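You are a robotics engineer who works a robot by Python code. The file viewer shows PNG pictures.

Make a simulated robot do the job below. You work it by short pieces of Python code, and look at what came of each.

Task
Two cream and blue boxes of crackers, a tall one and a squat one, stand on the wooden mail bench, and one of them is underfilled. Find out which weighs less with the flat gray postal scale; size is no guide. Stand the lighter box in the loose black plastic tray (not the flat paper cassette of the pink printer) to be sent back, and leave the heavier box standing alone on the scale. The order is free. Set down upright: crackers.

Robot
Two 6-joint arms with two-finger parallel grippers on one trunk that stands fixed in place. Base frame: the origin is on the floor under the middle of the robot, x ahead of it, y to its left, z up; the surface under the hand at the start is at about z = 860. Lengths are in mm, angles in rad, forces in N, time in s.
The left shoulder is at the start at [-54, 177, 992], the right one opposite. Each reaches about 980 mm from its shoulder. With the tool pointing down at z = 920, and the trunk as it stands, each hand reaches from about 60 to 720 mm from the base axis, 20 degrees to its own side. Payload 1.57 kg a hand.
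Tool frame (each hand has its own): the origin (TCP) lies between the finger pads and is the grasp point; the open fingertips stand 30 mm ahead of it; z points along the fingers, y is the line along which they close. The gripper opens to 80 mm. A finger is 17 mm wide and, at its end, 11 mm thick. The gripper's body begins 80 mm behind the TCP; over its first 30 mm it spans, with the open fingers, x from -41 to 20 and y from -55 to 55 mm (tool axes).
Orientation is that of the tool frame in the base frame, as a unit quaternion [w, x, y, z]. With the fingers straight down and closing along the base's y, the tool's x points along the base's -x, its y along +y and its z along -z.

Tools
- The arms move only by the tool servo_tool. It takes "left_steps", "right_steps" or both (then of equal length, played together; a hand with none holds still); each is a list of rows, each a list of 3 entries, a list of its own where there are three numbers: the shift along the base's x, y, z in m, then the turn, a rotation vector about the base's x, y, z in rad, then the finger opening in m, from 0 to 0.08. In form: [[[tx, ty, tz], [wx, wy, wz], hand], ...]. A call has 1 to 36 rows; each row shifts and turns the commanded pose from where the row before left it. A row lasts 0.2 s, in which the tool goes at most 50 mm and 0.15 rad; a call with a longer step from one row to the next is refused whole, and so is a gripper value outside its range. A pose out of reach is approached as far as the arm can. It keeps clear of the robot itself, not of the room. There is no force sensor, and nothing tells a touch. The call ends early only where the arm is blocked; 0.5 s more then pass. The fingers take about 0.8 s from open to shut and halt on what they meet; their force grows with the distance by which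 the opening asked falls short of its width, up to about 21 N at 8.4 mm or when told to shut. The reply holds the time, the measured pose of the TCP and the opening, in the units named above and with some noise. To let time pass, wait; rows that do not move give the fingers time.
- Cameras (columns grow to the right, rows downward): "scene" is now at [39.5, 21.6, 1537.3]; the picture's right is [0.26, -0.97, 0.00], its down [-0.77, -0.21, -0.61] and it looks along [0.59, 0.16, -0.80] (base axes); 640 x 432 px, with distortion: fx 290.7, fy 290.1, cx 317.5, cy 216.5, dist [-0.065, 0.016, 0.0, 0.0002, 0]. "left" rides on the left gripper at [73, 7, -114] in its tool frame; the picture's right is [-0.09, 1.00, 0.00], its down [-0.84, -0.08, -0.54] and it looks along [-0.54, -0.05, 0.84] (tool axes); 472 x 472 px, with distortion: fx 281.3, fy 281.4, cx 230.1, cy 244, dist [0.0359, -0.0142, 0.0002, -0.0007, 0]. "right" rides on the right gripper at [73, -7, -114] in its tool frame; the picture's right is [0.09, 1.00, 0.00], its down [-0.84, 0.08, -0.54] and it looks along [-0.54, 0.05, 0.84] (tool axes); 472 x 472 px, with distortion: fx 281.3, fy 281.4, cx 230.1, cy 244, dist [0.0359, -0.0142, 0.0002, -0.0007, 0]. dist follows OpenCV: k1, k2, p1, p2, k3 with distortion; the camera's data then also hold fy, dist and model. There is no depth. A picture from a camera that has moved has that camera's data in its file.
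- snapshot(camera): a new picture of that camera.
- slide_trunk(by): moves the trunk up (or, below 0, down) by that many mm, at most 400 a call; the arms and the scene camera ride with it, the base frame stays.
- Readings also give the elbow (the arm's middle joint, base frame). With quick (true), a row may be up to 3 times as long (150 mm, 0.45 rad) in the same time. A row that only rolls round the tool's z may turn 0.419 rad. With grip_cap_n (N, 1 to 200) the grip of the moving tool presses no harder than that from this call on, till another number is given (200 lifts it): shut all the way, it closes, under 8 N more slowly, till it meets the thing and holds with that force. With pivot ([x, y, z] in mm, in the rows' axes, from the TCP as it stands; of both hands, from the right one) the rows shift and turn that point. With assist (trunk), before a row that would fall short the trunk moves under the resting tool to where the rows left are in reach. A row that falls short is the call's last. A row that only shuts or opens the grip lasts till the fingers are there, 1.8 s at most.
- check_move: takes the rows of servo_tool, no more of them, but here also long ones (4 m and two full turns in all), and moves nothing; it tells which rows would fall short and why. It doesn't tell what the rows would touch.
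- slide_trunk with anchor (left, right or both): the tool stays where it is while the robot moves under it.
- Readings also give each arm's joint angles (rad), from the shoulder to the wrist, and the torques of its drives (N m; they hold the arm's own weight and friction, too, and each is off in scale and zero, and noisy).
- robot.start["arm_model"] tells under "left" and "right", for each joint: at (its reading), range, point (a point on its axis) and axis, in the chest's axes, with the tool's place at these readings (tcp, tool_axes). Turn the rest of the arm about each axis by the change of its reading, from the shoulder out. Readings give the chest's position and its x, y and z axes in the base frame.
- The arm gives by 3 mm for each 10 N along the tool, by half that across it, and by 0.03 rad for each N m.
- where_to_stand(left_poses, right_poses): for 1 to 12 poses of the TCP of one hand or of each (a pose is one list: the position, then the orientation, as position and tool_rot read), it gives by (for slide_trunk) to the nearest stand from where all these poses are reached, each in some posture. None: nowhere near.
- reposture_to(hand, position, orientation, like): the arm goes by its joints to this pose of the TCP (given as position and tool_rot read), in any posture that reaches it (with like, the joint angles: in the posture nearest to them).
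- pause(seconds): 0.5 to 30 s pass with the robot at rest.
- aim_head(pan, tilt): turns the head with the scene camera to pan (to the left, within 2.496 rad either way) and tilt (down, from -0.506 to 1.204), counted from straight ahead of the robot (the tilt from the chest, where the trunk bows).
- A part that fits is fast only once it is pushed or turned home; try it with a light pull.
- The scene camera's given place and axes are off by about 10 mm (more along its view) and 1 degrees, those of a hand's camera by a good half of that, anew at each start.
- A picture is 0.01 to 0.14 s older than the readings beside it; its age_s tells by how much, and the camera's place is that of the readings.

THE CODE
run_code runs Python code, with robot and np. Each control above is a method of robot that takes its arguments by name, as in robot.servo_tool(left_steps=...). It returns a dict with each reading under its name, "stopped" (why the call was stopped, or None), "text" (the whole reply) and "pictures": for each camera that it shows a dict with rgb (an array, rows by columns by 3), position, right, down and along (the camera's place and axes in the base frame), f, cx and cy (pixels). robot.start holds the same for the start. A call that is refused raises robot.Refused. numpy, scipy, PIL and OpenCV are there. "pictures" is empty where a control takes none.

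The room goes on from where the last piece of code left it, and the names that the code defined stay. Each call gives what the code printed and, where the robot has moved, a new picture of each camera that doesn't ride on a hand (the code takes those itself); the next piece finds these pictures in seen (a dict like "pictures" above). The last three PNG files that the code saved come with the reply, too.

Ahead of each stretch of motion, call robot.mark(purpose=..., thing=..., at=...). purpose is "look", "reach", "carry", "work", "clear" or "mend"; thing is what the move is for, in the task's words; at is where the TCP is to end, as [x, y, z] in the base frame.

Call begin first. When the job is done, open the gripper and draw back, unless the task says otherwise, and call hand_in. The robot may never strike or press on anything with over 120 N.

Request:
begin()

```text
The code runs in /workdir/runs/start0.
clock: 0.0
left_position: [352.3, 364.0, 1124.6]
left_tool_rot: [0.0, 0.0, 1.0, 0.001]
left_gripper_width: 80.0
left_joint angles: [0.49, -0.037, 0.0, 1.372, 0.066, 1.443, -0.494]
left_joint torques: [1.34, -14.57, -1.19, -12.14, 0.01, 0.2, 0.04]
left_elbow: [-14.6, 170.3, 1335.1]
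right_position: [409.2, 61.8, 1123.6]
right_tool_rot: [0.0, 0.0, 1.0, 0.001]
right_gripper_width: 79.7
right_joint angles: [-0.527, 0.192, 0.0, 1.328, -0.072, 1.449, 0.532]
right_joint torques: [-0.98, -14.11, 0.07, -10.57, -0.07, -0.08, -0.01]
right_elbow: [48.8, -143.4, 1317.5]
trunk travel left (down, up): [-275.0, 53.0]
chest position: [-83.8, 0.7, 997.2]
chest axes: [[0.9899, 0.0, -0.1418], [0.0, 1.0, 0.0], [0.1418, 0.0, 0.9899]]
head pan, tilt: [0.262, 0.92]
at 0 s; pictures: scene
```

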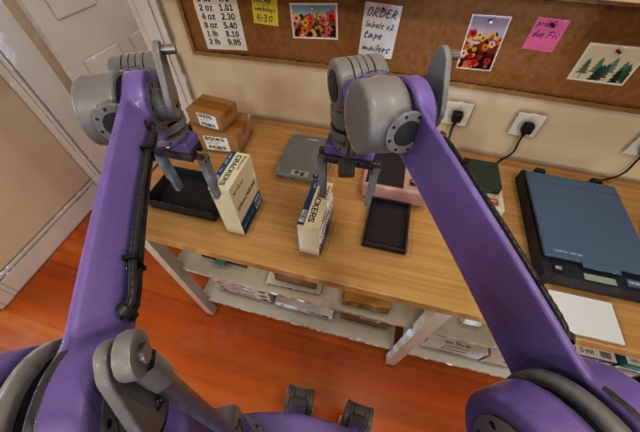

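```python
from PIL import Image
import cv2, json
print(robot.start.keys())
P={}
for c in ['scene','left','right']:
    r=robot.snapshot(camera=c)
    p=r['pictures'][c]; P[c]=p
    print(c,{k:v for k,v in p.items() if k!='rgb'})
    im=Image.fromarray(p['rgb']); s=2 if c!='scene' else 3
    im.resize((im.width*s,im.height*s),Image.LANCZOS).save(f'{c}0.png')
print(robot.start['arm_model'])
```

```text
dict_keys(['stopped', 'text', 'clock', 'left_position', 'left_tool_rot', 'left_gripper_width', 'left_joint angles', 'left_joint torques', 'left_elbow', 'right_position', 'right_tool_rot', 'right_gripper_width', 'right_joint angles', 'right_joint torques', 'right_elbow', 'trunk travel left (down, up)', 'chest position', 'chest axes', 'head pan, tilt', 'pictures', 'arm_model'])
scene {'position': array([  39.5,   21.6, 1537.3]), 'right': array([ 0.259 , -0.9659,  0.    ]), 'down': array([-0.7685, -0.2061, -0.6057]), 'along': array([ 0.5851,  0.1569, -0.7957]), 'f': 290.7, 'cx': 317.5, 'cy': 216.5, 'fy': 290.1, 'dist': array([-0.065 ,  0.016 ,  0.    ,  0.0002,  0.    ]), 'model': 'radial', 'age_s': 0.035}
left {'position': array([ 278.7,  371.2, 1238.9]), 'right': array([9.080e-02, 9.959e-01, 3.000e-04]), 'down': array([ 0.8369, -0.0765,  0.5421]), 'along': array([ 0.5398, -0.049 , -0.8404]), 'f': 281.3, 'cx': 230.1, 'cy': 244.0, 'fy': 281.4, 'dist': array([ 0.0359, -0.0142,  0.0002, -0.0007,  0.    ]), 'model': 'radial', 'age_s': 0.051}
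right {'position': array([ 336.1,   54.7, 1237. ]), 'right': array([-9.070e-02,  9.959e-01,  8.000e-04]), 'down': array([0.8362, 0.0757, 0.5431]), 'along': array([ 0.5408,  0.0499, -0.8397]), 'f': 281.3, 'cx': 230.1, 'cy': 244.0, 'fy': 281.4, 'dist': array([ 0.0359, -0.0142,  0.0002, -0.0007,  0.    ]), 'model': 'radial', 'age_s': 0.051}
{'left': {'at': [0.49044, -0.037, 0.0, 1.372, 0.06615, 1.44426, -0.49393], 'range': [[-2.25147, 2.25147], [-0.90757, 1.46608], [0.0, 0.0], [0.48869, 2.9147], [-2.86234, 2.86234], [-2.00713, 2.00713], [-3.00197, 3.00197]], 'point': [[30.0, 176.6, -161.9], [30.0, 176.6, 0.0], [26.6, 174.8, 102.9], [18.8, 170.6, 343.0], [292.8, 316.9, 405.5], [381.0, 364.0, 405.5], [390.2, 364.1, 341.2]], 'axis': [[0.0, 0.0, 1.0], [0.0, 0.0, 0.0], [0.0, 0.0, 0.0], [0.0, 0.0, 0.0], [-0.8821, -0.471, 0.0], [-0.47, 0.8802, -0.0661], [-0.1422, -0.0016, 0.9898]], 'slides': [False, False, False, False, False, False, False], 'tcp': [412.3, 364.3, 187.8], 'tool_axes': [[-0.9898, -0.0006, -0.1422], [-0.0008, 1.0, 0.0015], [0.1422, 0.0016, -0.9898]]}, 'right': {'at': [-0.52796, 0.19216, 0.0, 1.3275, -0.07208, 1.44775, 0.53233], 'range': [[-2.25147, 2.25147], [-0.90757, 1.46608], [0.0, 0.0], [0.48869, 2.9147], [-2.86234, 2.86234], [-2.00713, 2.00713], [-3.00197, 3.00197]], 'point': [[30.0, -176.6, -161.9], [30.0, -176.6, 0.0], [47.0, -166.7, 101.1], [86.6, -143.5, 336.9], [352.2, 11.3, 413.2], [438.6, 61.7, 413.2], [447.9, 61.7, 348.9]], 'axis': [[0.0, 0.0, -1.0], [0.0, 0.0, 0.0], [0.0, 0.0, 0.0], [0.0, 0.0, 0.0], [0.8639, 0.5037, 0.0], [-0.5024, 0.8616, -0.072], [0.142, 0.0, -0.9899]], 'slides': [False, False, False, False, False, False, False], 'tcp': [469.9, 61.7, 195.4], 'tool_axes': [[-0.9899, 0.0, -0.142], [0.0, 1.0, 0.0], [0.142, 0.0, -0.9899]]}}
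at 0 s; pictures: scene0.png, left0.png, right0.png
```

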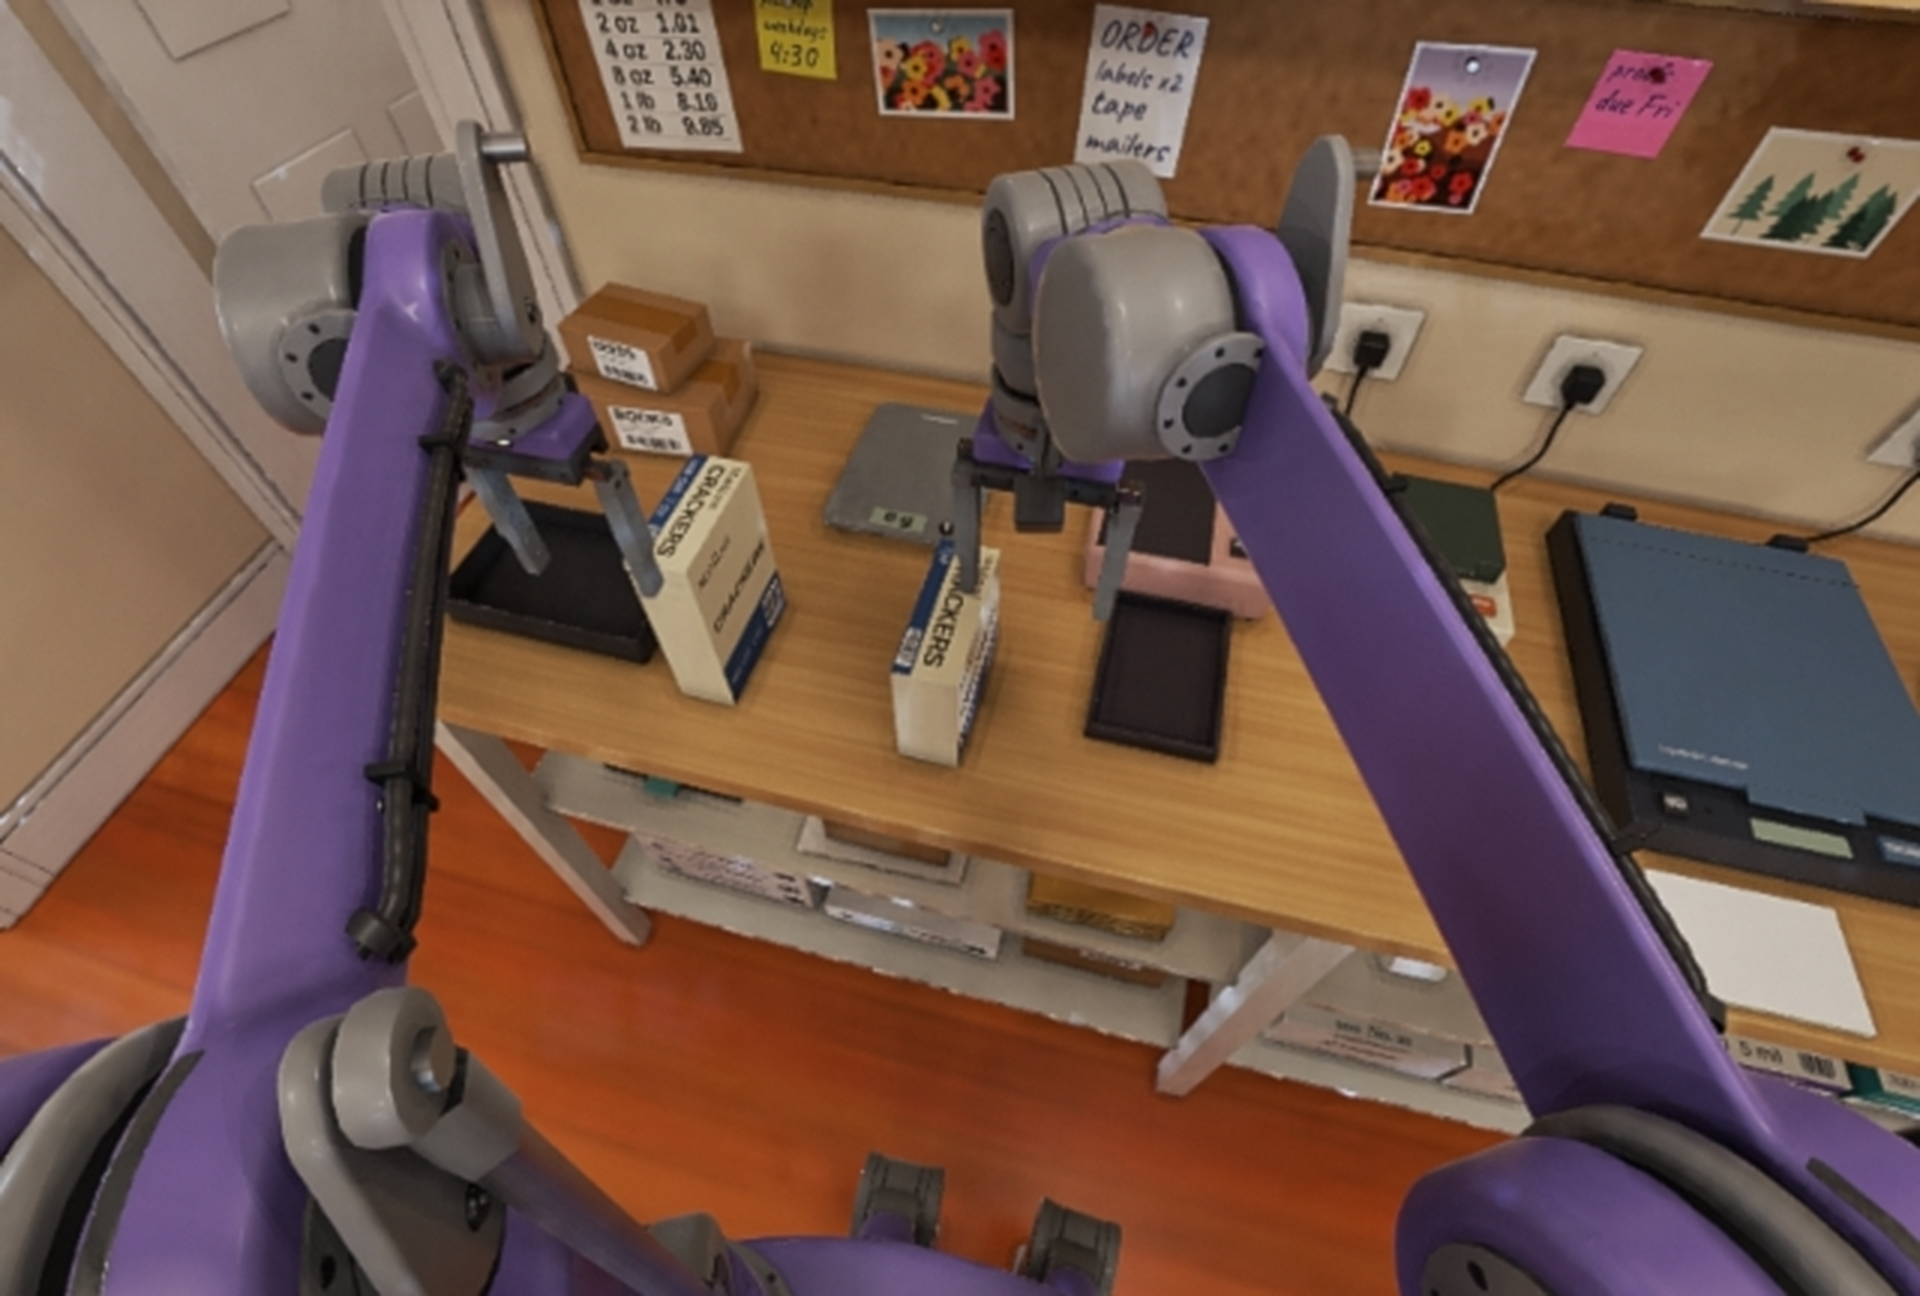

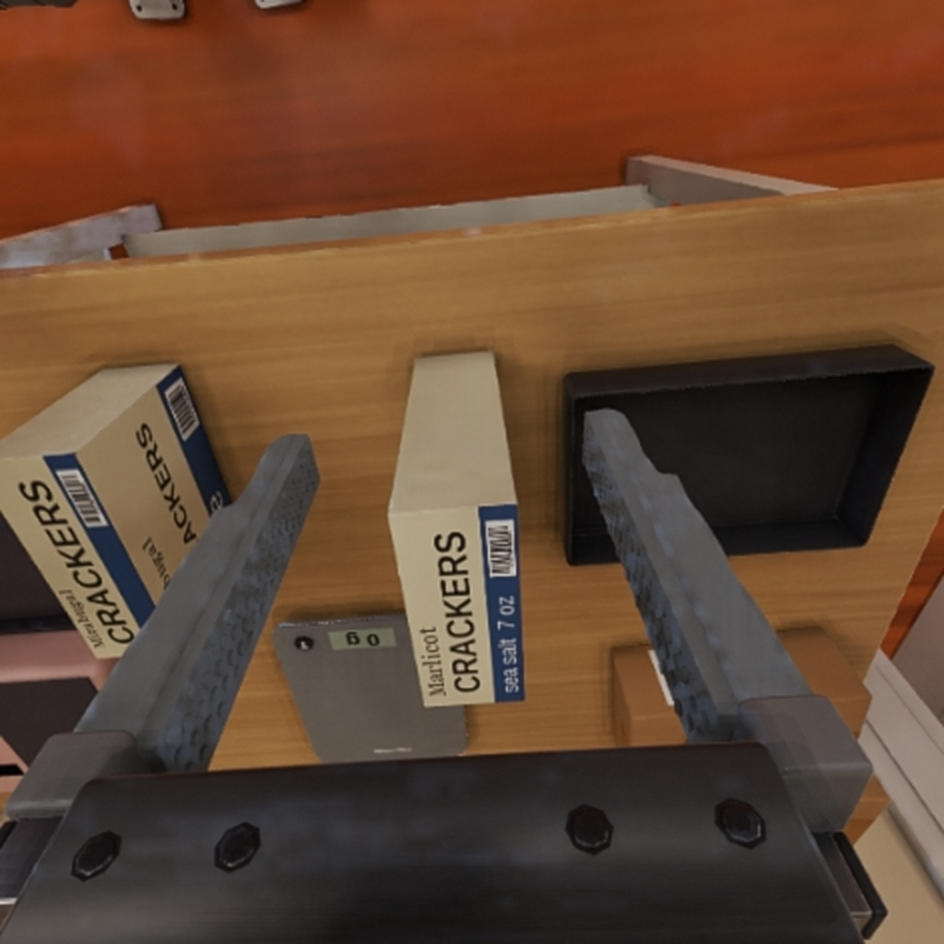

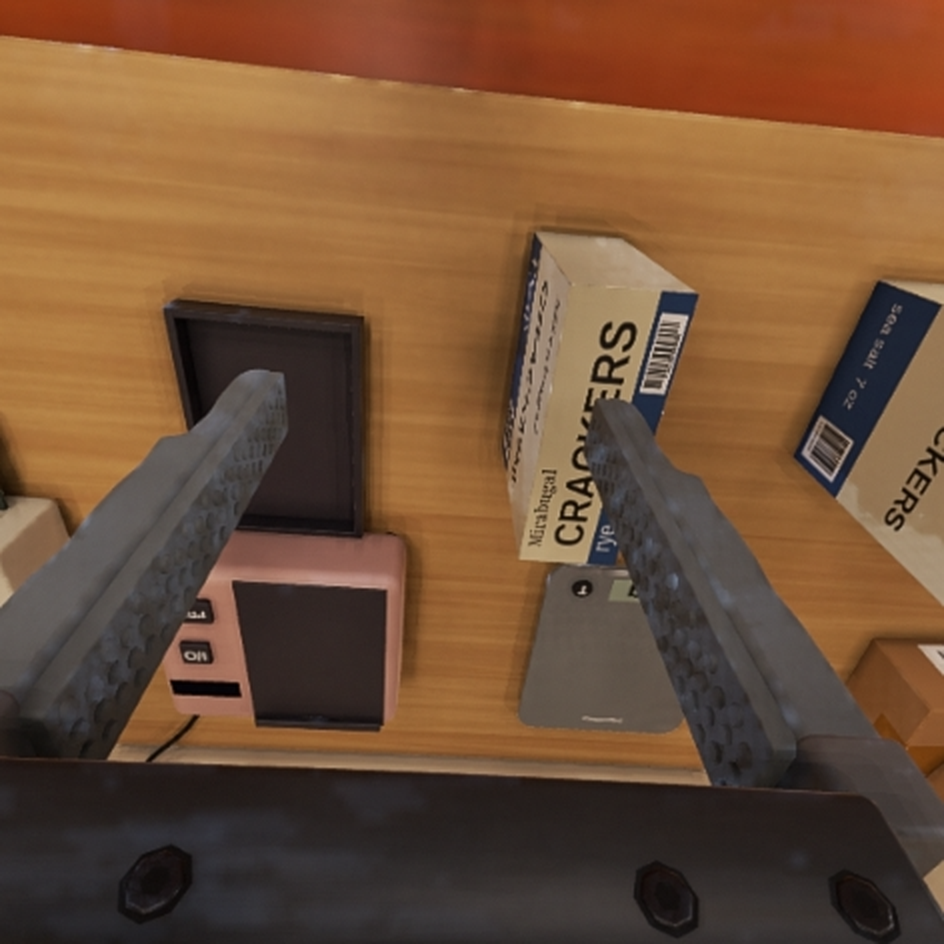

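```python
from PIL import ImageDraw
def K(p): return np.array([[p['f'],0,p['cx']],[0,p['fy'],p['cy']],[0,0,1.]])
def Rm(p): return np.array([p['right'],p['down'],p['along']])
def ray(p,u,v):
    n=cv2.undistortPoints(np.array([[[u,v]]],float),K(p),np.array(p['dist'],float))[0,0]
    d=Rm(p).T@np.array([n[0],n[1],1]); return np.array(p['position'],float),d/np.linalg.norm(d)
def onz(p,u,v,z):
    o,d=ray(p,u,v); return o+d*(z-o[2])/d[2]
def proj(p,X):
    X=np.atleast_2d(np.array(X,float)); c=(X-p['position'])@Rm(p).T
    return cv2.projectPoints(c,np.zeros(3),np.zeros(3),K(p),np.array(p['dist'],float))[0][:,0]
def tri(*obs):
    A=np.zeros((3,3));b=np.zeros(3);rs=[ray(*o) for o in obs]
    for o,d in rs:
        M=np.eye(3)-np.outer(d,d);A+=M;b+=M@o
    X=np.linalg.solve(A,b)
    return X.round(1),[round(float(np.linalg.norm(np.cross(X-o,d))),1) for o,d in rs]
def crop(p,box,s,name,grid=20,pts=None):
    im=Image.fromarray(p['rgb']).crop(box); im=im.resize((im.width*s,im.height*s),Image.BICUBIC)
    d=ImageDraw.Draw(im)
    if grid:
        for x in range((box[0]//grid+1)*grid,box[2],grid):
            X=(x-box[0]+.5)*s; d.line([X,0,X,12],fill='cyan'); d.text((X+2,12),str(x),fill='cyan')
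            for y in range((box[1]//grid+1)*grid,box[3],grid):
                Y=(y-box[1]+.5)*s; d.line([X-3,Y,X+3,Y],fill='cyan'); d.line([X,Y-3,X,Y+3],fill='cyan')
        for y in range((box[1]//grid+1)*grid,box[3],grid):
            Y=(y-box[1]+.5)*s; d.line([0,Y,12,Y],fill='cyan'); d.text((14,Y-5),str(y),fill='cyan')
    if pts is not None:
        for u,v in pts:
            X=(u-box[0]+.5)*s;Y=(v-box[1]+.5)*s; d.ellipse([X-4,Y-4,X+4,Y+4],outline='red')
    im.save(name)
crop(P['scene'],(140,120,360,270),7,'a.png')
crop(P['left'],(120,150,472,400),4,'b.png')
crop(P['right'],(230,90,472,380),4,'c.png')
```

```text
at 0 s; pictures: a.png, b.png, c.png
```

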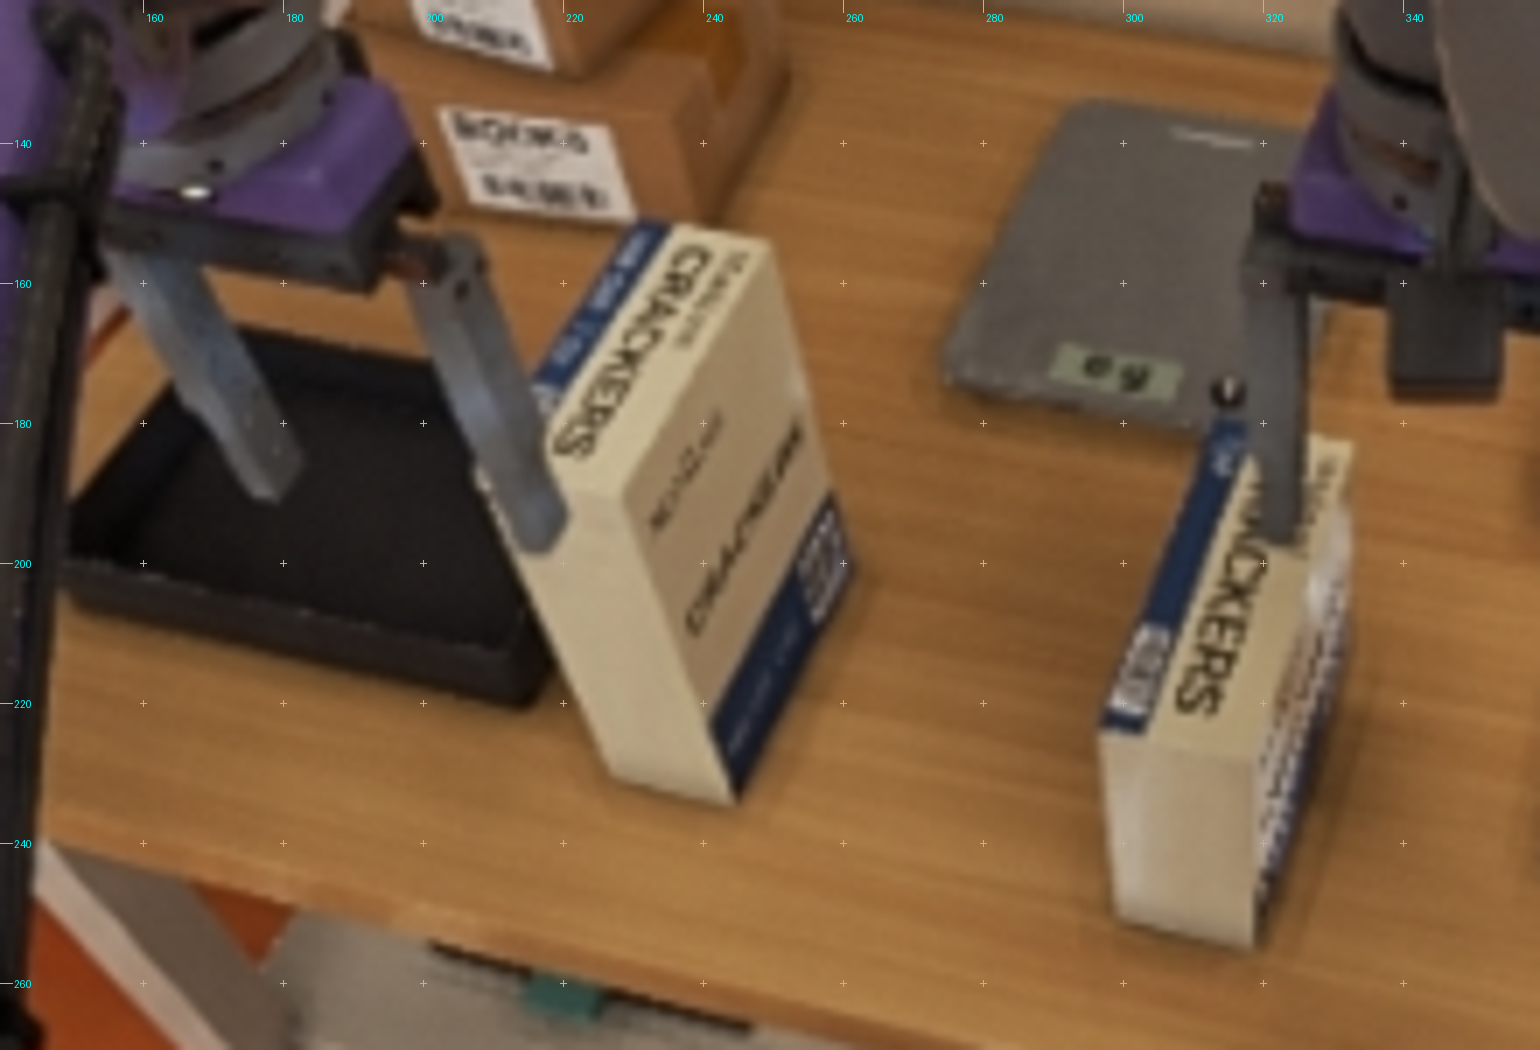

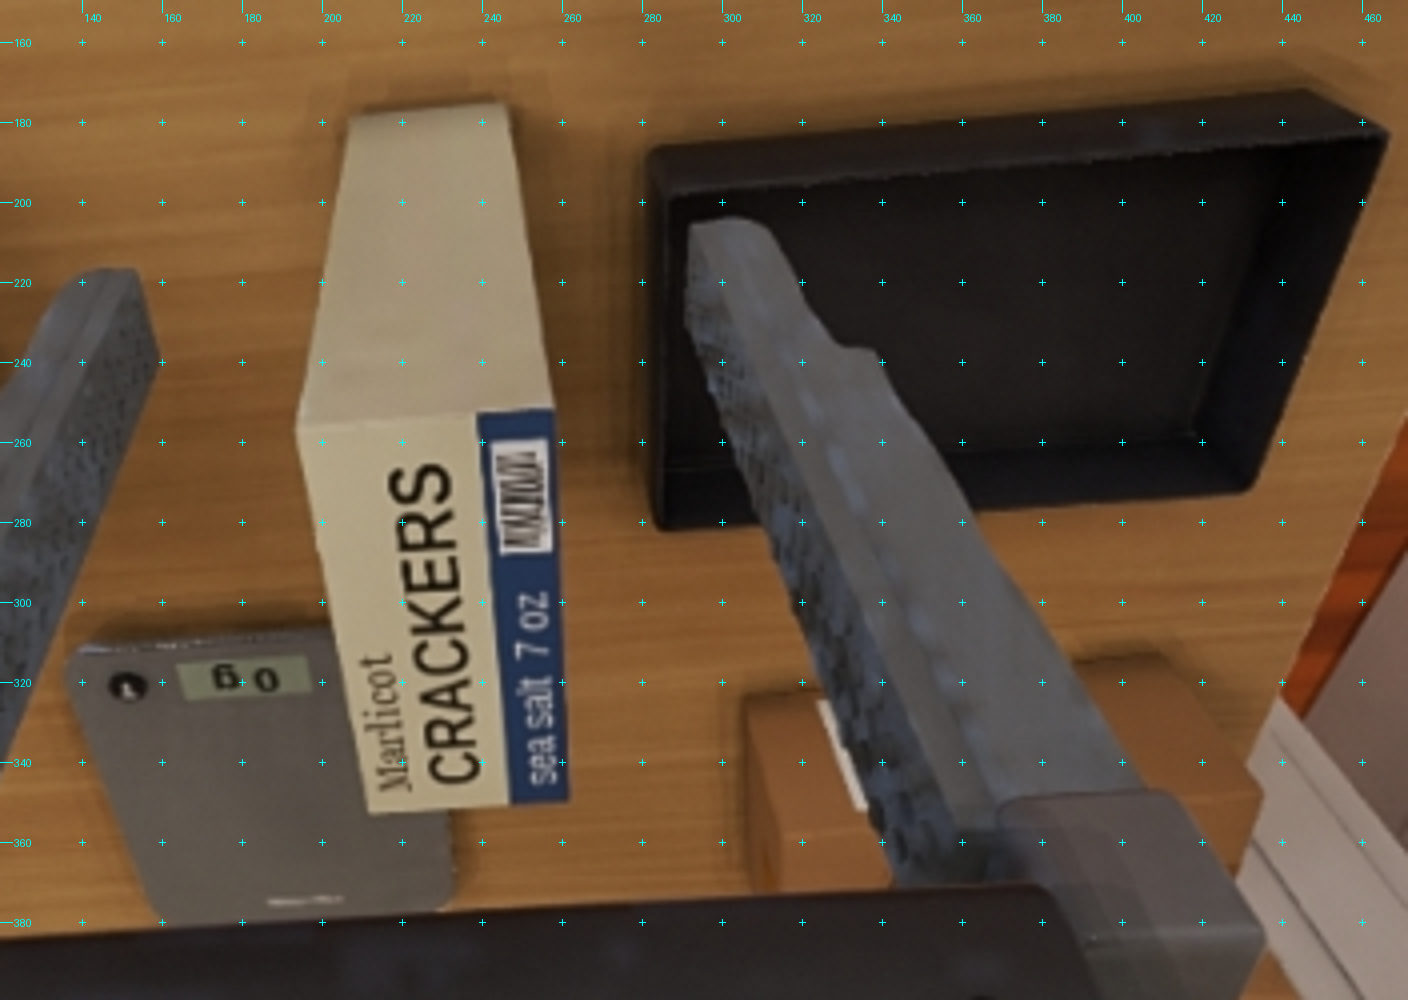

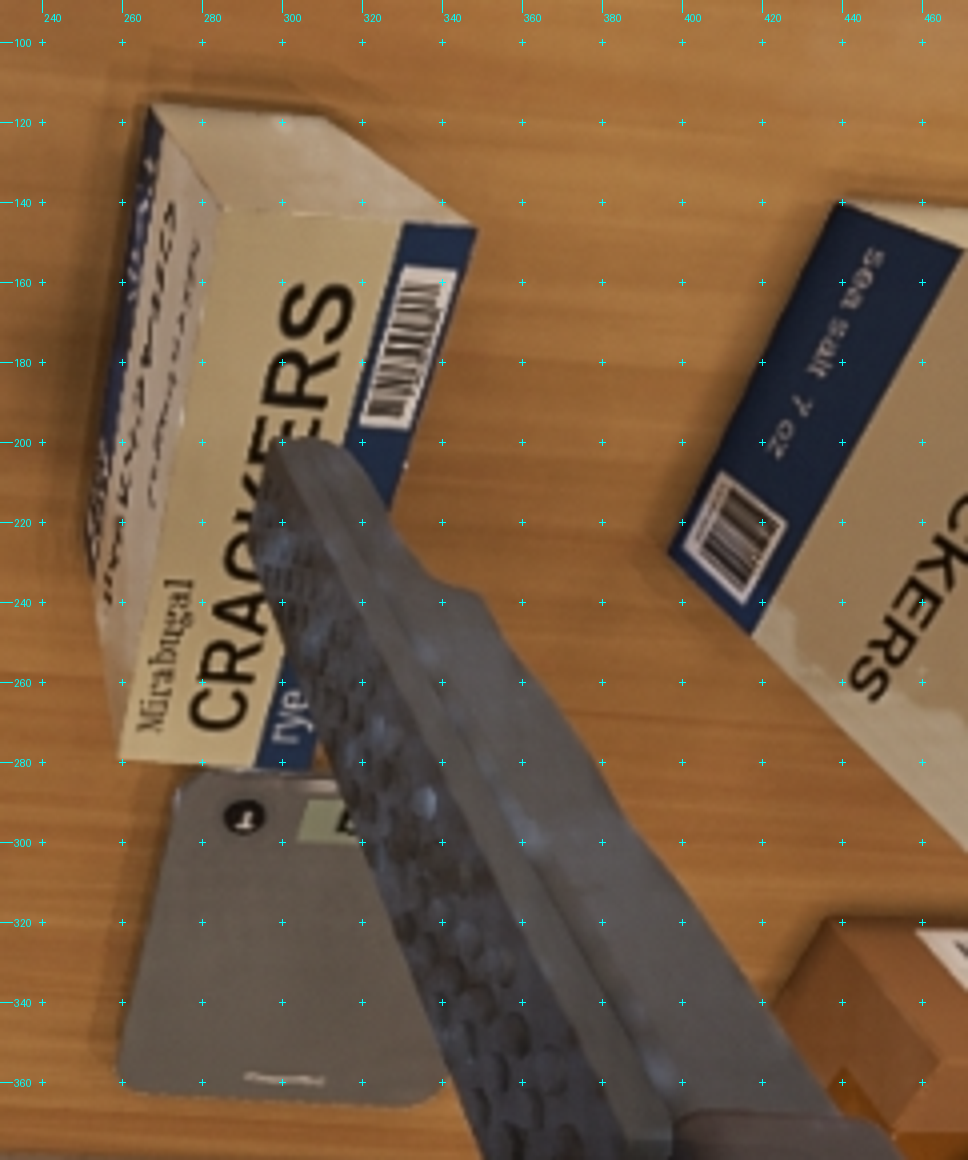

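```python
S,L,R=P['scene'],P['left'],P['right']
def s_(x,y): return (S,140+x/7-.5,120+y/7-.5)
def l_(x,y): return (L,120+x/4-.5,150+y/4-.5)
def r_(x,y): return (R,230+x/4-.5,90+y/4-.5)
print('tall')
print('bot near right',tri(s_(737,805),l_(350,118),r_(838,203)))
print('bot near left',tri(s_(612,775),l_(505,103)))
print('bot far right',tri(s_(857,570),r_(667,552)))
print('top near right',tri(s_(620,497),l_(297,428)))
print('top far right',tri(s_(770,241),l_(369,813)))
print('top far left',tri(s_(637,221),l_(570,801)))
print('squat')
print('bot near right',tri(s_(1255,947),r_(152,104),(L,52,184)))
print('bot near left',tri(s_(1116,917),r_(325,117),(L,89,182)))
print('top near right',tri(s_(1255,757),r_(221,209)))
print('top near left',tri(s_(1100,728),r_(477,228),(L,21.5,228)))
print('top far right',tri(s_(1353,442),r_(119,759),(L,48,329)))
print('top far left',tri(s_(1213,421),r_(311,770)))
print('scale')
print('button',tri(s_(1228,391),l_(128,687),r_(244,818)))
print('logo',tri(s_(1212,137),l_(305,900),r_(284,1079)))
print('disp right near',tri(s_(1172,402),l_(177,664),r_(308,800)))
print('tray')
print('bot near right',tri(s_(528,708),l_(652,150)))
print('top near right',tri(s_(512,652),l_(668,198)))
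print('top near left',tri(s_(55,555),l_(1388,135)))
print('top far left',tri(s_(245,328),l_(1250,490)))
for n,pts in dict(tray_top=[l_(668,198),l_(1388,135),l_(1250,490),l_(660,530)]).items():
    for z in (885,890,895): print(n,z,[onz(*q,z).round(0) for q in pts])
crop(P['left'],(0,160,250,400),5,'b.png')
```

```text
tall
bot near right (array([405.2, 325.4, 874.6]), [8.6, 3.5, 10.9])
bot near left (array([406.5, 379.1, 883.5]), [3.3, 3.3])
bot far right (array([518.1, 312.8, 891.7]), [9.0, 9.0])
top near right (array([ 409.7,  329.8, 1054.8]), [2.9, 2.9])
top far right (array([ 534.7,  329.9, 1055.2]), [4.5, 4.5])
top far left (array([ 535.1,  382.5, 1054. ]), [3.8, 3.8])
squat
bot near right (array([396.6, 112.7, 871.5]), [10.6, 12.9, 5.5])
bot near left (array([395.8, 165.3, 872.9]), [10.1, 13.6, 5.0])
top near right (array([ 380.1,  103.7, 1034.1]), [6.7, 6.7])
top near left (array([ 392.1,  161.8, 1004.6]), [7.6, 9.3, 2.3])
top far right (array([546.5, 113. , 991.9]), [9.7, 8.6, 1.5])
top far left (array([549.7, 168.9, 987.1]), [7.7, 7.7])
scale
button (array([663.2, 193.3, 884.1]), [11.0, 2.6, 8.6])
logo (array([837.7, 249. , 882.3]), [11.4, 4.8, 6.6])
disp right near (array([652.4, 217.6, 882. ]), [10.1, 2.3, 7.9])
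tray
bot near right (array([427.4, 426.8, 883.3]), [3.6, 3.6])
top near right (array([432.3, 427.2, 912.9]), [4.2, 4.2])
top near left (array([422.6, 625.8, 927.9]), [3.0, 3.0])
top far left (array([628.7, 699.8, 843.5]), [4.0, 4.0])
tray_top 885 [array([441., 433., 885.]), array([441., 664., 885.]), array([587., 663., 885.]), array([588., 433., 885.])]
tray_top 890 [array([438., 432., 890.]), array([438., 660., 890.]), array([583., 659., 890.]), array([583., 432., 890.])]
tray_top 895 [array([436., 432., 895.]), array([436., 656., 895.]), array([579., 655., 895.]), array([579., 431., 895.])]
at 0 s; pictures: b.png
```

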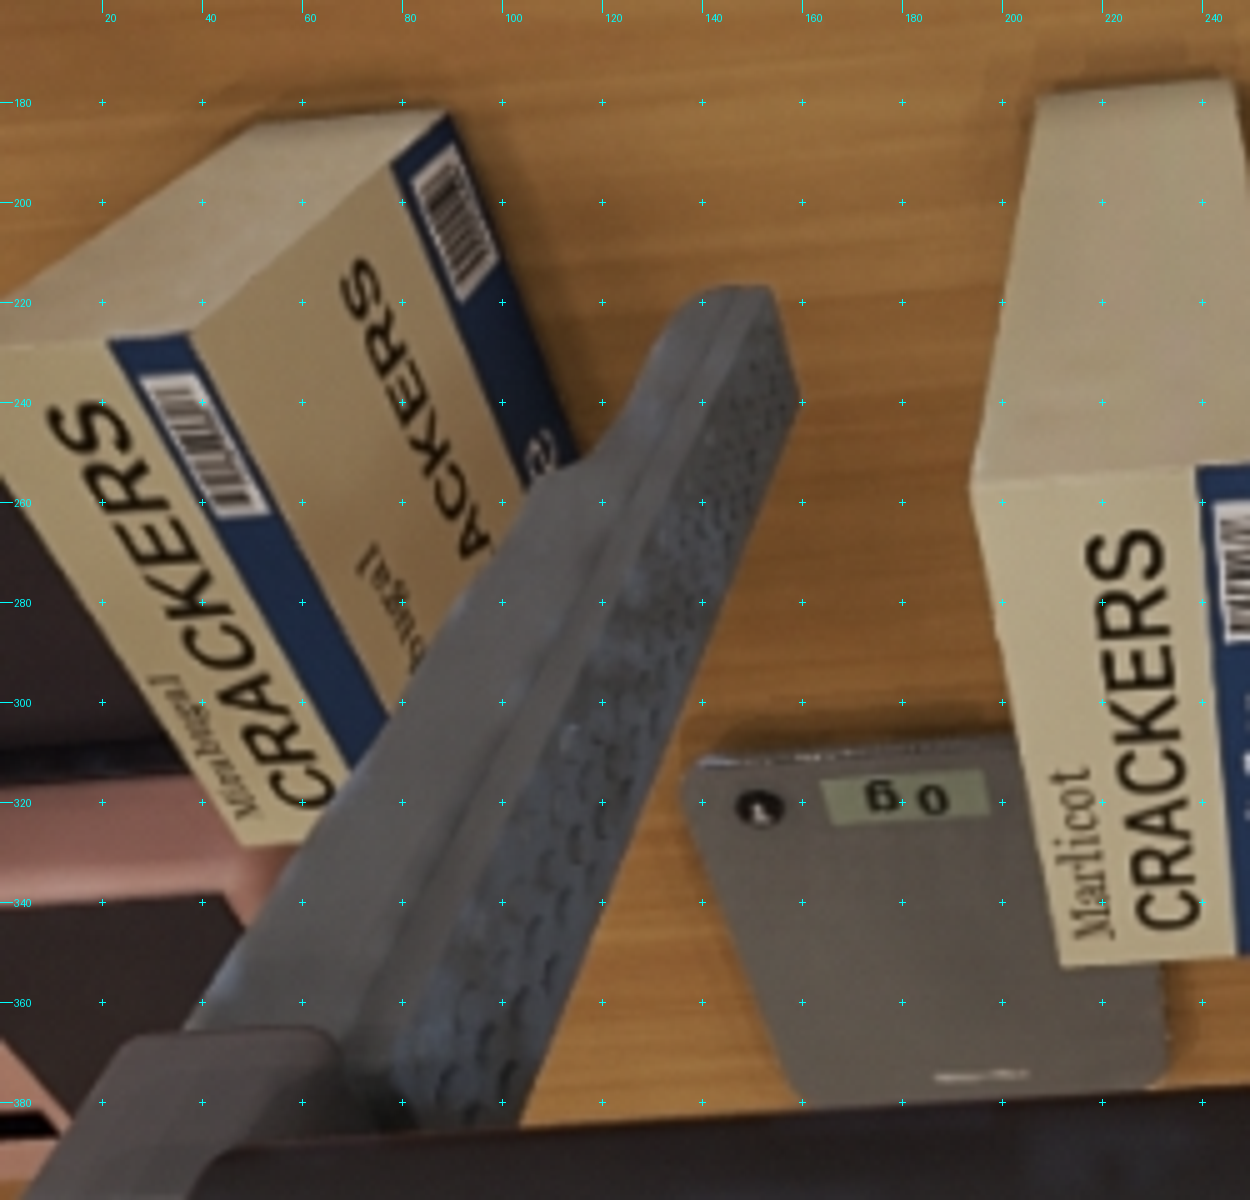

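```python
from scipy.optimize import least_squares
from scipy.spatial.transform import Rotation as Rot
def q2R(q): return Rot.from_quat([q[1],q[2],q[3],q[0]]).as_matrix()
def corr(p,d):
    # d: offsets in camera's own axes (mm, rad)
    q=dict(p); M=Rm(p); q['position']=np.array(p['position'])+M.T@d[:3]
    M2=Rot.from_rotvec(d[3:]).as_matrix()@M
    q['right'],q['down'],q['along']=M2; return q
def boxpt(b,sx,sy,sz,z0):
    cx,cy,yaw,Lx,W,H=b; c,s=np.cos(yaw),np.sin(yaw)
    return np.array([cx+c*sx*Lx/2-s*sy*W/2,cy+s*sx*Lx/2+c*sy*W/2,z0+sz*H])
def uv(t): return t[1:]
def l5(x,y): return (L,x/5-.5,160+y/5-.5)
cams={'S':S,'L':L,'R':R}
def cn(t): return [k for k,v in cams.items() if v is t[0]][0]
OB=[('tall',(-1,-1,0),[s_(737,805),l_(350,118),r_(838,203)]),
('tall',(-1,1,0),[s_(612,775),l_(505,103)]),
('tall',(1,-1,0),[s_(857,570),r_(667,552)]),
('tall',(-1,-1,1),[s_(620,497),l_(297,428)]),
('tall',(-1,1,1),[l_(554,408)]),
('tall',(1,-1,1),[s_(770,241),l_(369,813)]),
('tall',(1,1,1),[s_(637,221),l_(570,801)]),
('sq',(-1,-1,0),[s_(1255,947),r_(152,104),l5(255,123)]),
('sq',(-1,1,0),[s_(1116,917),r_(325,117),l5(447,111)]),
('sq',(-1,-1,1),[s_(1255,757),r_(221,209)]),
('sq',(-1,1,1),[s_(1100,728),r_(477,228),l5(187,333)]),
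('sq',(1,-1,1),[s_(1353,442),r_(119,759),l5(243,846)]),
('sq',(1,1,1),[s_(1213,421),r_(311,770)]),
('tray',(-1,-1,1),[s_(512,652),l_(668,198)]),
('tray',(-1,1,1),[l_(1388,135)]),
('tray',(1,1,1),[l_(1255,490)]),
('tray',(1,-1,1),[l_(658,531)]),
('tray',(-1,-1,0),[s_(528,712),l_(648,148)]),
('tray',(-1,1,0),[l_(1308,89),s_(68,603)]),
]
FREE=[[s_(1228,391),l_(128,687),r_(244,818)],[s_(1212,137),l_(305,900),r_(284,1079)],[s_(1172,402),l_(177,664),r_(308,800)],
[s_(1049,378),l_(308,656)]]
st=robot.start
def tool(side,v,r=None):
    r=r or st
    return np.array(r[side+'_position'])+q2R(r[side+'_tool_rot'])@np.array(v,float)
# finger tips (inner edge)
KN=[(tool('left',[7,-40,30]),l_(137,269),3),(tool('left',[-7,-40,30]),l_(160,355),3),
(tool('left',[7,40,30]),l_(690,224),3),(tool('left',[-7,40,30]),l_(686,325),3),
(tool('right',[7,40,30]),r_(270,440),3),(tool('right',[-7,40,30]),r_(250,545),3),
(tool('right',[7,-40,30]),(R,141.5,186.5),3),(tool('right',[-7,-40,30]),(R,143,213),3),
(tool('left',[7,40,30]),s_(280,500),1.5),(tool('left',[7,-45,30]),s_(540,551),1.5),
(tool('right',[7,45,30]),s_(1282,544),1.5),(tool('right',[7,-45,30]),(S,367,206),1.5)]
def unpack(x):
    return {'S':x[0:6],'L':x[6:12],'R':x[12:18]},x[18],{'tall':x[19:25],'sq':x[25:31],'tray':x[31:37]},x[37],x[38:].reshape(-1,2)
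def res(x,show=False):
    d,z0,B,zs,F=unpack(x); C={k:corr(cams[k],d[k]) for k in d}; r=[]
    for n,sg,os_ in OB:
        for o in os_:
            e=proj(C[cn(o)],boxpt(B[n],*sg,z0))[0]-uv(o); r+=list(e/(0.7 if n!='tray' else 1.5))
            if show: print(n,sg,cn(o),e.round(1))
    for f,os_ in zip(F,FREE):
        for o in os_:
            e=proj(C[cn(o)],[f[0],f[1],zs])[0]-uv(o); r+=list(e/0.7)
            if show: print('free',cn(o),e.round(1))
    for X,o,sg in KN:
        e=proj(C[cn(o)],X)[0]-uv(o); r+=list(e/sg)
        if show: print('kn',cn(o),e.round(1))
    r+=list(d['S']/[7,7,12,.015,.015,.015])+list(d['L']/[4,4,7,.009,.009,.009])+list(d['R']/[4,4,7,.009,.009,.009])+[(z0-860)/5]
    return np.array(r)
x0=np.r_[np.zeros(18),860,470,355,0,125,52,190,470,140,0,160,55,130,510,540,0,145,220,35,880,663,193,837,249,652,217,652,270]
sol=least_squares(res,x0,x_scale='jac',loss='soft_l1'); res(sol.x,True)
D,z0,B,zs,F=unpack(sol.x)
np.set_printoptions(suppress=True,precision=3)
print(D,z0,B,zs,F,sep='\n')
```

```text
tall (-1, -1, 0) S [0. 0.]
tall (-1, -1, 0) L [ 0.2 -0.3]
tall (-1, -1, 0) R [-0.1 -0.5]
tall (-1, 1, 0) S [0.4 0.2]
tall (-1, 1, 0) L [0.1 0.2]
tall (1, -1, 0) S [-0.7 -0.1]
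tall (1, -1, 0) R [0.1 0.5]
tall (-1, -1, 1) S [ 0.1 -0.4]
tall (-1, -1, 1) L [-0.1  0.1]
tall (-1, 1, 1) L [0.1 0.2]
tall (1, -1, 1) S [0.2 0.1]
tall (1, -1, 1) L [-0.  -0.2]
tall (1, 1, 1) S [-0.  -0.4]
tall (1, 1, 1) L [-0.1 -0.3]
sq (-1, -1, 0) S [0.  0.1]
sq (-1, -1, 0) R [-0.5  0.1]
sq (-1, -1, 0) L [0.2 0.5]
sq (-1, 1, 0) S [0.6 0. ]
sq (-1, 1, 0) R [0.4 0.7]
sq (-1, 1, 0) L [-0.  -0.4]
sq (-1, -1, 1) S [0.1 0.6]
sq (-1, -1, 1) R [ 0.1 -0.3]
sq (-1, 1, 1) S [-0.  0.]
sq (-1, 1, 1) R [0.2 0.2]
sq (-1, 1, 1) L [-0.4 -0.2]
sq (1, -1, 1) S [0.  0.3]
sq (1, -1, 1) R [ 0.2 -0.2]
sq (1, -1, 1) L [ 0.1 -0.1]
sq (1, 1, 1) S [ 0.1 -0.4]
sq (1, 1, 1) R [-0.1  0.1]
tray (-1, -1, 1) S [-1.4  0. ]
tray (-1, -1, 1) L [-0.4 -0.4]
tray (-1, 1, 1) L [ 0.8 -0.5]
tray (1, 1, 1) L [-0.4 -0. ]
tray (1, -1, 1) L [ 0.3 -0.1]
tray (-1, -1, 0) S [ 0.3 -0.3]
tray (-1, -1, 0) L [-0.3  0.7]
tray (-1, 1, 0) L [-0.1  0.6]
tray (-1, 1, 0) S [0.7 0.4]
free S [0.3 0.2]
free L [0.3 0. ]
free R [-0.1 -0.1]
free S [-0.1  0.1]
free L [0.1 0.2]
free R [-0.1 -0.1]
free S [-0.2 -0.1]
free L [-0.1  0.2]
free R [ 0.  -0.1]
free S [-0.5 -0.2]
free L [-0.2  0.1]
kn L [0.7 1.1]
kn L [ 0.4 -0.1]
kn L [0. 1.]
kn L [ 0.3 -3. ]
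kn R [-0.3  0.6]
kn R [-0.9 -2.1]
kn R [-0.7  1.1]
kn R [ 0.1 -0.5]
kn S [ 0.  -0.5]
kn S [-1.1 -0.1]
kn S [-0.3  0.2]
kn S [-1.  0.]
{'S': array([  0.409,   2.713, -16.029,   0.015,  -0.002,  -0.008]), 'L': array([ 2.002, -3.418, -5.709, -0.001, -0.007, -0.002]), 'R': array([ 5.676,  3.16 , 11.769,  0.003, -0.003, -0.006])}
858.2464005621786
{'tall': array([471.501, 359.376,  -0.003, 127.946,  54.435, 189.256]), 'sq': array([471.271, 140.155,   0.002, 148.7  ,  54.191, 128.151]), 'tray': array([501.517, 549.721,  -0.001, 143.67 , 226.711,  40.298])}
873.768034257981
[[667.057 194.516]
 [841.703 250.743]
 [654.697 219.45 ]
 [655.32  280.027]]
at 0 s; pictures: none, as the robot has not moved
```

```python
Sc,Lc,Rc=corr(S,D['S']),corr(L,D['L']),corr(R,D['R'])
def cz(t,z): return onz({'S':Sc,'L':Lc,'R':Rc}[cn(t)],t[1],t[2],z).round(1)
print('scale right edge',cz(r_(170,830),zs),cz(r_(118,1070),zs),'far',cz(r_(200,1095),zs),cz(r_(390,1105),zs),'near',cz(r_(250,785),zs),cz(l_(200,648),zs))
print('left edge',cz(l_(455,880),zs),cz(s_(945,355),zs),cz(s_(1055,120),zs))
print('display',cz(l_(177,664),zs),cz(l_(185,700),zs),cz(l_(312,692),zs))
print('tray floor', cz(l_(1195,433),861),cz(l_(665,468),861))
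print('printer',cz((R,202,267),920),cz((R,198,361),920))
def Rtool(tilt,yaw=0):
    return Rot.from_euler('z',yaw).as_matrix()@Rot.from_euler('y',-tilt).as_matrix()@np.diag([-1.,1,-1])
def R2q(M):
    q=Rot.from_matrix(M).as_quat(); return [q[3],q[0],q[1],q[2]]
def rowto(side,pos,M,w,r=None):
    r=r or st
    return [((np.array(pos)-r[side+'_position'])/1000).tolist(),Rot.from_matrix(M@q2R(r[side+'_tool_rot']).T).as_rotvec().tolist(),w]
for side in ['left','right']:
  for tdeg in (0,15,25,35):
    M=Rtool(np.radians(tdeg))
    for p in ([765,250,978],[765,250,1075]):
        r=robot.check_move(**{side+'_steps':[rowto(side,p,M,.08)]})
        print(side,tdeg,p,r['text'][:330].replace('\n',' | '))
```

```text
scale right edge [676.8 164.6 873.8] [841.8 165.6 873.8] far [858.8 210.7 873.8] [858.6 310.4 873.8] near [648.8 193.5 873.8] [645.1 232.3 873.8]
left edge [831.5 333.9 873.8] [657.5 330.3 873.8] [835.7 333.7 873.8]
display [654.2 219.7 873.8] [678.3 218.4 873.8] [679.  278.8 873.8]
tray floor [573.3 662.2 861. ] [571.6 445.  861. ]
printer [585.7  45.2 920. ] [796.7  45.3 920. ]
left 0 [765, 250, 978] left hand would fall short: row 1 (row 1: the arm is stretched; short by 131.0 mm and 0.0 rad; no clear posture reaches the last pose from here; with assist the robot looks for a place from which the rows are in reach)
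left 0 [765, 250, 1075] left hand would fall short: row 1 (row 1: the arm is stretched; short by 167.0 mm and 0.0 rad; no clear posture reaches the last pose from here; with assist the robot looks for a place from which the rows are in reach)
left 15 [765, 250, 978] left hand would fall short: row 1 (row 1: the arm is stretched; short by 64.0 mm and 0.052 rad; the last pose is in reach with the trunk moved by 50.0 mm; with assist the robot looks for a place from which the rows are in reach)
left 15 [765, 250, 1075] left hand would fall short: row 1 (row 1: the arm is stretched; short by 114.0 mm and 0.07 rad; no clear posture reaches the last pose from here; with assist the robot looks for a place from which the rows are in reach)
left 25 [765, 250, 978] every row is in reach
left 25 [765, 250, 1075] left hand would fall short: row 1 (row 1: the arm is stretched; short by 61.0 mm and 0.07 rad; the last pose is in reach with the trunk moved by 50.0 mm; with assist the robot looks for a place from which the rows are in reach)
left 35 [765, 250, 978] every row is in reach
left 35 [765, 250, 1075] every row is in reach
right 0 [765, 250, 978] right hand would fall short: row 1 (row 1: the arm is stretched; short by 253.0 mm and 0.0 rad; no clear posture reaches the last pose from here; with assist the robot looks for a place from which the rows are in reach)
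right 0 [765, 250, 1075] right hand would fall short: row 1 (row 1: the arm is stretched; short by 264.0 mm and 0.0 rad; no clear posture reaches the last pose from here; with assist the robot looks for a place from which the rows are in reach)
right 15 [765, 250, 978] right hand would fall short: row 1 (row 1: the arm is stretched; short by 218.0 mm and 0.14 rad; no clear posture reaches the last pose from here; with assist the robot looks for a place from which the rows are in reach)
right 15 [765, 250, 1075] right hand would fall short: row 1 (row 1: the arm is stretched; short by 240.0 mm and 0.157 rad; no clear posture reaches the last pose from here; with assist the robot looks for a place from which the rows are in reach)
right 25 [765, 250, 978] right hand would fall short: row 1 (row 1: the arm is stretched; short by 186.0 mm and 0.175 rad; no clear posture reaches the last pose from here; with assist the robot looks for a place from which the rows are in reach)
right 25 [765, 250, 1075] right hand would fall short: row 1 (row 1: the arm is stretched; short by 218.0 mm and 0.227 rad; no clear posture reaches the last pose from here; with assist the robot looks for a place from which the rows are in reach)
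right 35 [765, 250, 978] right hand would fall short: row 1 (row 1: the arm is stretched; short by 143.0 mm and 0.209 rad; no clear posture reaches the last pose from here; with assist the robot looks for a place from which the rows are in reach)
right 35 [765, 250, 1075] right hand would fall short: row 1 (row 1: the arm is stretched; short by 187.0 mm and 0.297 rad; no clear posture reaches the last pose from here; with assist the robot looks for a place from which the rows are in reach)
at 0 s; pictures: scene
```

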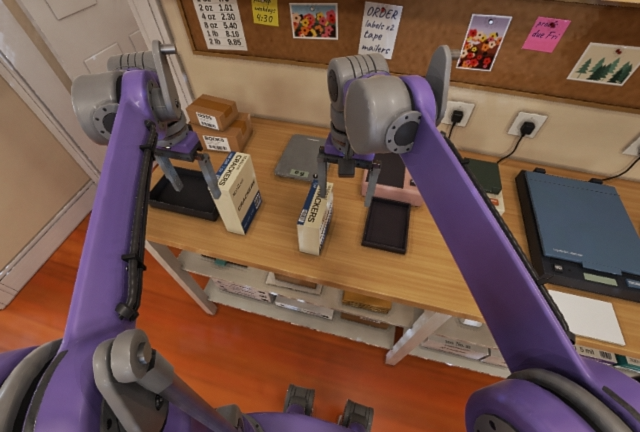

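```python
from scipy.spatial.transform import Slerp
from scipy.interpolate import CubicSpline, PchipInterpolator
T35=np.radians(35); M0=Rtool(T35); M90=Rtool(T35,np.pi/2)
MR=Rtool(np.radians(20),np.radians(52)); PR=np.array([490,-50,1110.])
def chk(side,poses,r=None):
    r=r or st
    p=np.array(r[side+'_position'],float);M=q2R(r[side+'_tool_rot']);rows=[]
    for p2,M2 in poses:
        rows.append([((np.array(p2)-p)/1000).tolist(),Rot.from_matrix(M2@M.T).as_rotvec().tolist(),.08]);p=np.array(p2,float);M=M2
    return rows
print(robot.check_move(right_steps=chk('right',[(PR,MR)]))['text'])
seq=[([431,359,1077],M0),([471,359,1020],M0),([480,355,1070],M0),([757,249,1070],M0),([757,249,1035],M0),([740,249,1090],M0),([500,550,1090],M90),([500,550,1022],M90),([500,500,1100],M90),([440,300,1130],M0)]
print(robot.check_move(left_steps=chk('left',seq))['text'])
seq=[([431,140,1100],M0),([471,140,960],M0),([500,160,1020],M0),([762,249,1020],M0),([762,249,975],M0),([700,249,1060],M0)]
print(robot.check_move(left_steps=chk('left',seq),right_steps=chk('right',[(PR,MR)]*6))['text'])
def handcam(side,pos,M):
    p0={'left':Lc,'right':Rc}[side]; M_0=q2R(st[side+'_tool_rot']); t0=np.array(st[side+'_position'])
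    q=dict(p0); A=M@M_0.T
    q['position']=np.array(pos)+A@(p0['position']-t0)
    for k in('right','down','along'): q[k]=A@p0[k]
    return q
print(proj(handcam('right',PR,MR),[[654,219,874],[654,280,874],[679,280,874],[679,219,874]]))
```

```text
every row is in reach
every row is in reach
every row is in reach
[[235.871 242.895]
 [252.341 258.844]
 [241.547 262.424]
 [224.608 247.089]]
at 0 s; pictures: scene
```

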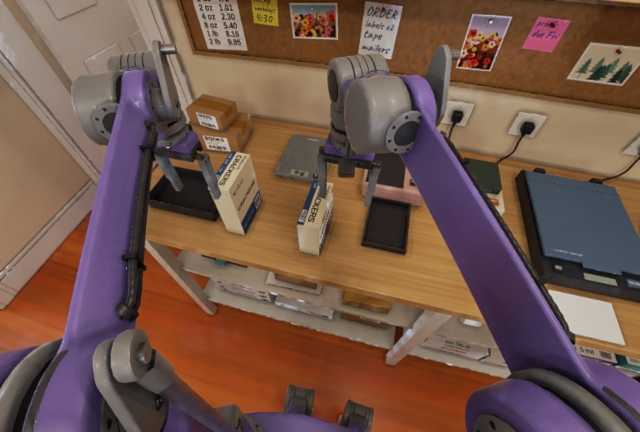

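```python
DISP=np.array([[654,219,874],[654,280,874],[679,280,874],[679,219,874]])
for pos in ([490,-50,1110],[520,-40,1090],[560,-20,1080]):
  for t in (20,30,40):
    for yw in (15,25,35,50):
        c=handcam('right',pos,Rtool(np.radians(t),np.radians(yw))); u=proj(c,DISP)
        o=c['position']; k=(986-874)/(o[2]-874); hit=DISP[0]+(o-DISP[0])*k
        print(pos,t,yw,u.mean(0).round(),round(np.linalg.norm(u[1]-u[0]),1),round(np.linalg.norm(u[2]-u[1]),1),hit.round())
```

```text
[490, -50, 1110] 20 15 [362. 228.] 31.9 13.9 [562. 114. 986.]
[490, -50, 1110] 20 25 [327. 240.] 28.0 12.7 [564. 108. 986.]
[490, -50, 1110] 20 35 [293. 248.] 25.4 11.9 [567. 103. 986.]
[490, -50, 1110] 20 50 [245. 253.] 23.1 11.4 [573.  96. 986.]
[490, -50, 1110] 30 15 [369. 192.] 32.2 14.8 [552. 106. 986.]
[490, -50, 1110] 30 25 [331. 204.] 27.8 13.1 [554.  99. 986.]
[490, -50, 1110] 30 35 [296. 211.] 25.0 12.1 [558.  93. 986.]
[490, -50, 1110] 30 50 [248. 215.] 22.7 11.4 [565.  85. 986.]
[490, -50, 1110] 40 15 [379. 154.] 33.3 16.2 [541.  97. 986.]
[490, -50, 1110] 40 25 [339. 165.] 28.3 14.0 [544.  89. 986.]
[490, -50, 1110] 40 35 [302. 172.] 25.3 12.7 [548.  82. 986.]
[490, -50, 1110] 40 50 [251. 176.] 22.9 11.7 [557.  73. 986.]
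[520, -40, 1090] 20 15 [374. 225.] 34.4 15.6 [567. 110. 986.]
[520, -40, 1090] 20 25 [338. 238.] 29.8 14.1 [569. 104. 986.]
[520, -40, 1090] 20 35 [304. 247.] 26.7 13.1 [573.  99. 986.]
[520, -40, 1090] 20 50 [256. 254.] 23.9 12.3 [579.  91. 986.]
[520, -40, 1090] 30 15 [381. 190.] 34.7 16.7 [557. 102. 986.]
[520, -40, 1090] 30 25 [343. 203.] 29.5 14.7 [559.  95. 986.]
[520, -40, 1090] 30 35 [308. 211.] 26.2 13.3 [563.  88. 986.]
[520, -40, 1090] 30 50 [259. 217.] 23.3 12.3 [571.  79. 986.]
[520, -40, 1090] 40 15 [392. 152.] 35.8 18.3 [546.  92. 986.]
[520, -40, 1090] 40 25 [351. 165.] 30.0 15.7 [549.  83. 986.]
[520, -40, 1090] 40 35 [313. 173.] 26.3 14.0 [553.  76. 986.]
[520, -40, 1090] 40 50 [263. 179.] 23.4 12.7 [562.  66. 986.]
[560, -20, 1080] 20 15 [385. 209.] 37.9 18.2 [580. 114. 986.]
[560, -20, 1080] 20 25 [350. 225.] 32.5 16.2 [582. 108. 986.]
[560, -20, 1080] 20 35 [317. 236.] 28.9 14.8 [585. 102. 986.]
[560, -20, 1080] 20 50 [270. 245.] 25.5 13.7 [592.  95. 986.]
[560, -20, 1080] 30 15 [394. 175.] 38.5 19.7 [570. 106. 986.]
[560, -20, 1080] 30 25 [356. 190.] 32.4 17.1 [573.  98. 986.]
[560, -20, 1080] 30 35 [321. 201.] 28.4 15.3 [577.  91. 986.]
[560, -20, 1080] 30 50 [274. 209.] 24.8 13.8 [585.  83. 986.]
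[560, -20, 1080] 40 15 [408. 138.] 39.9 22.0 [559.  96. 986.]
[560, -20, 1080] 40 25 [366. 154.] 33.0 18.5 [563.  87. 986.]
[560, -20, 1080] 40 35 [328. 164.] 28.6 16.2 [567.  79. 986.]
[560, -20, 1080] 40 50 [278. 172.] 24.9 14.3 [577.  69. 986.]
at 0 s; pictures: none, as the robot has not moved
```

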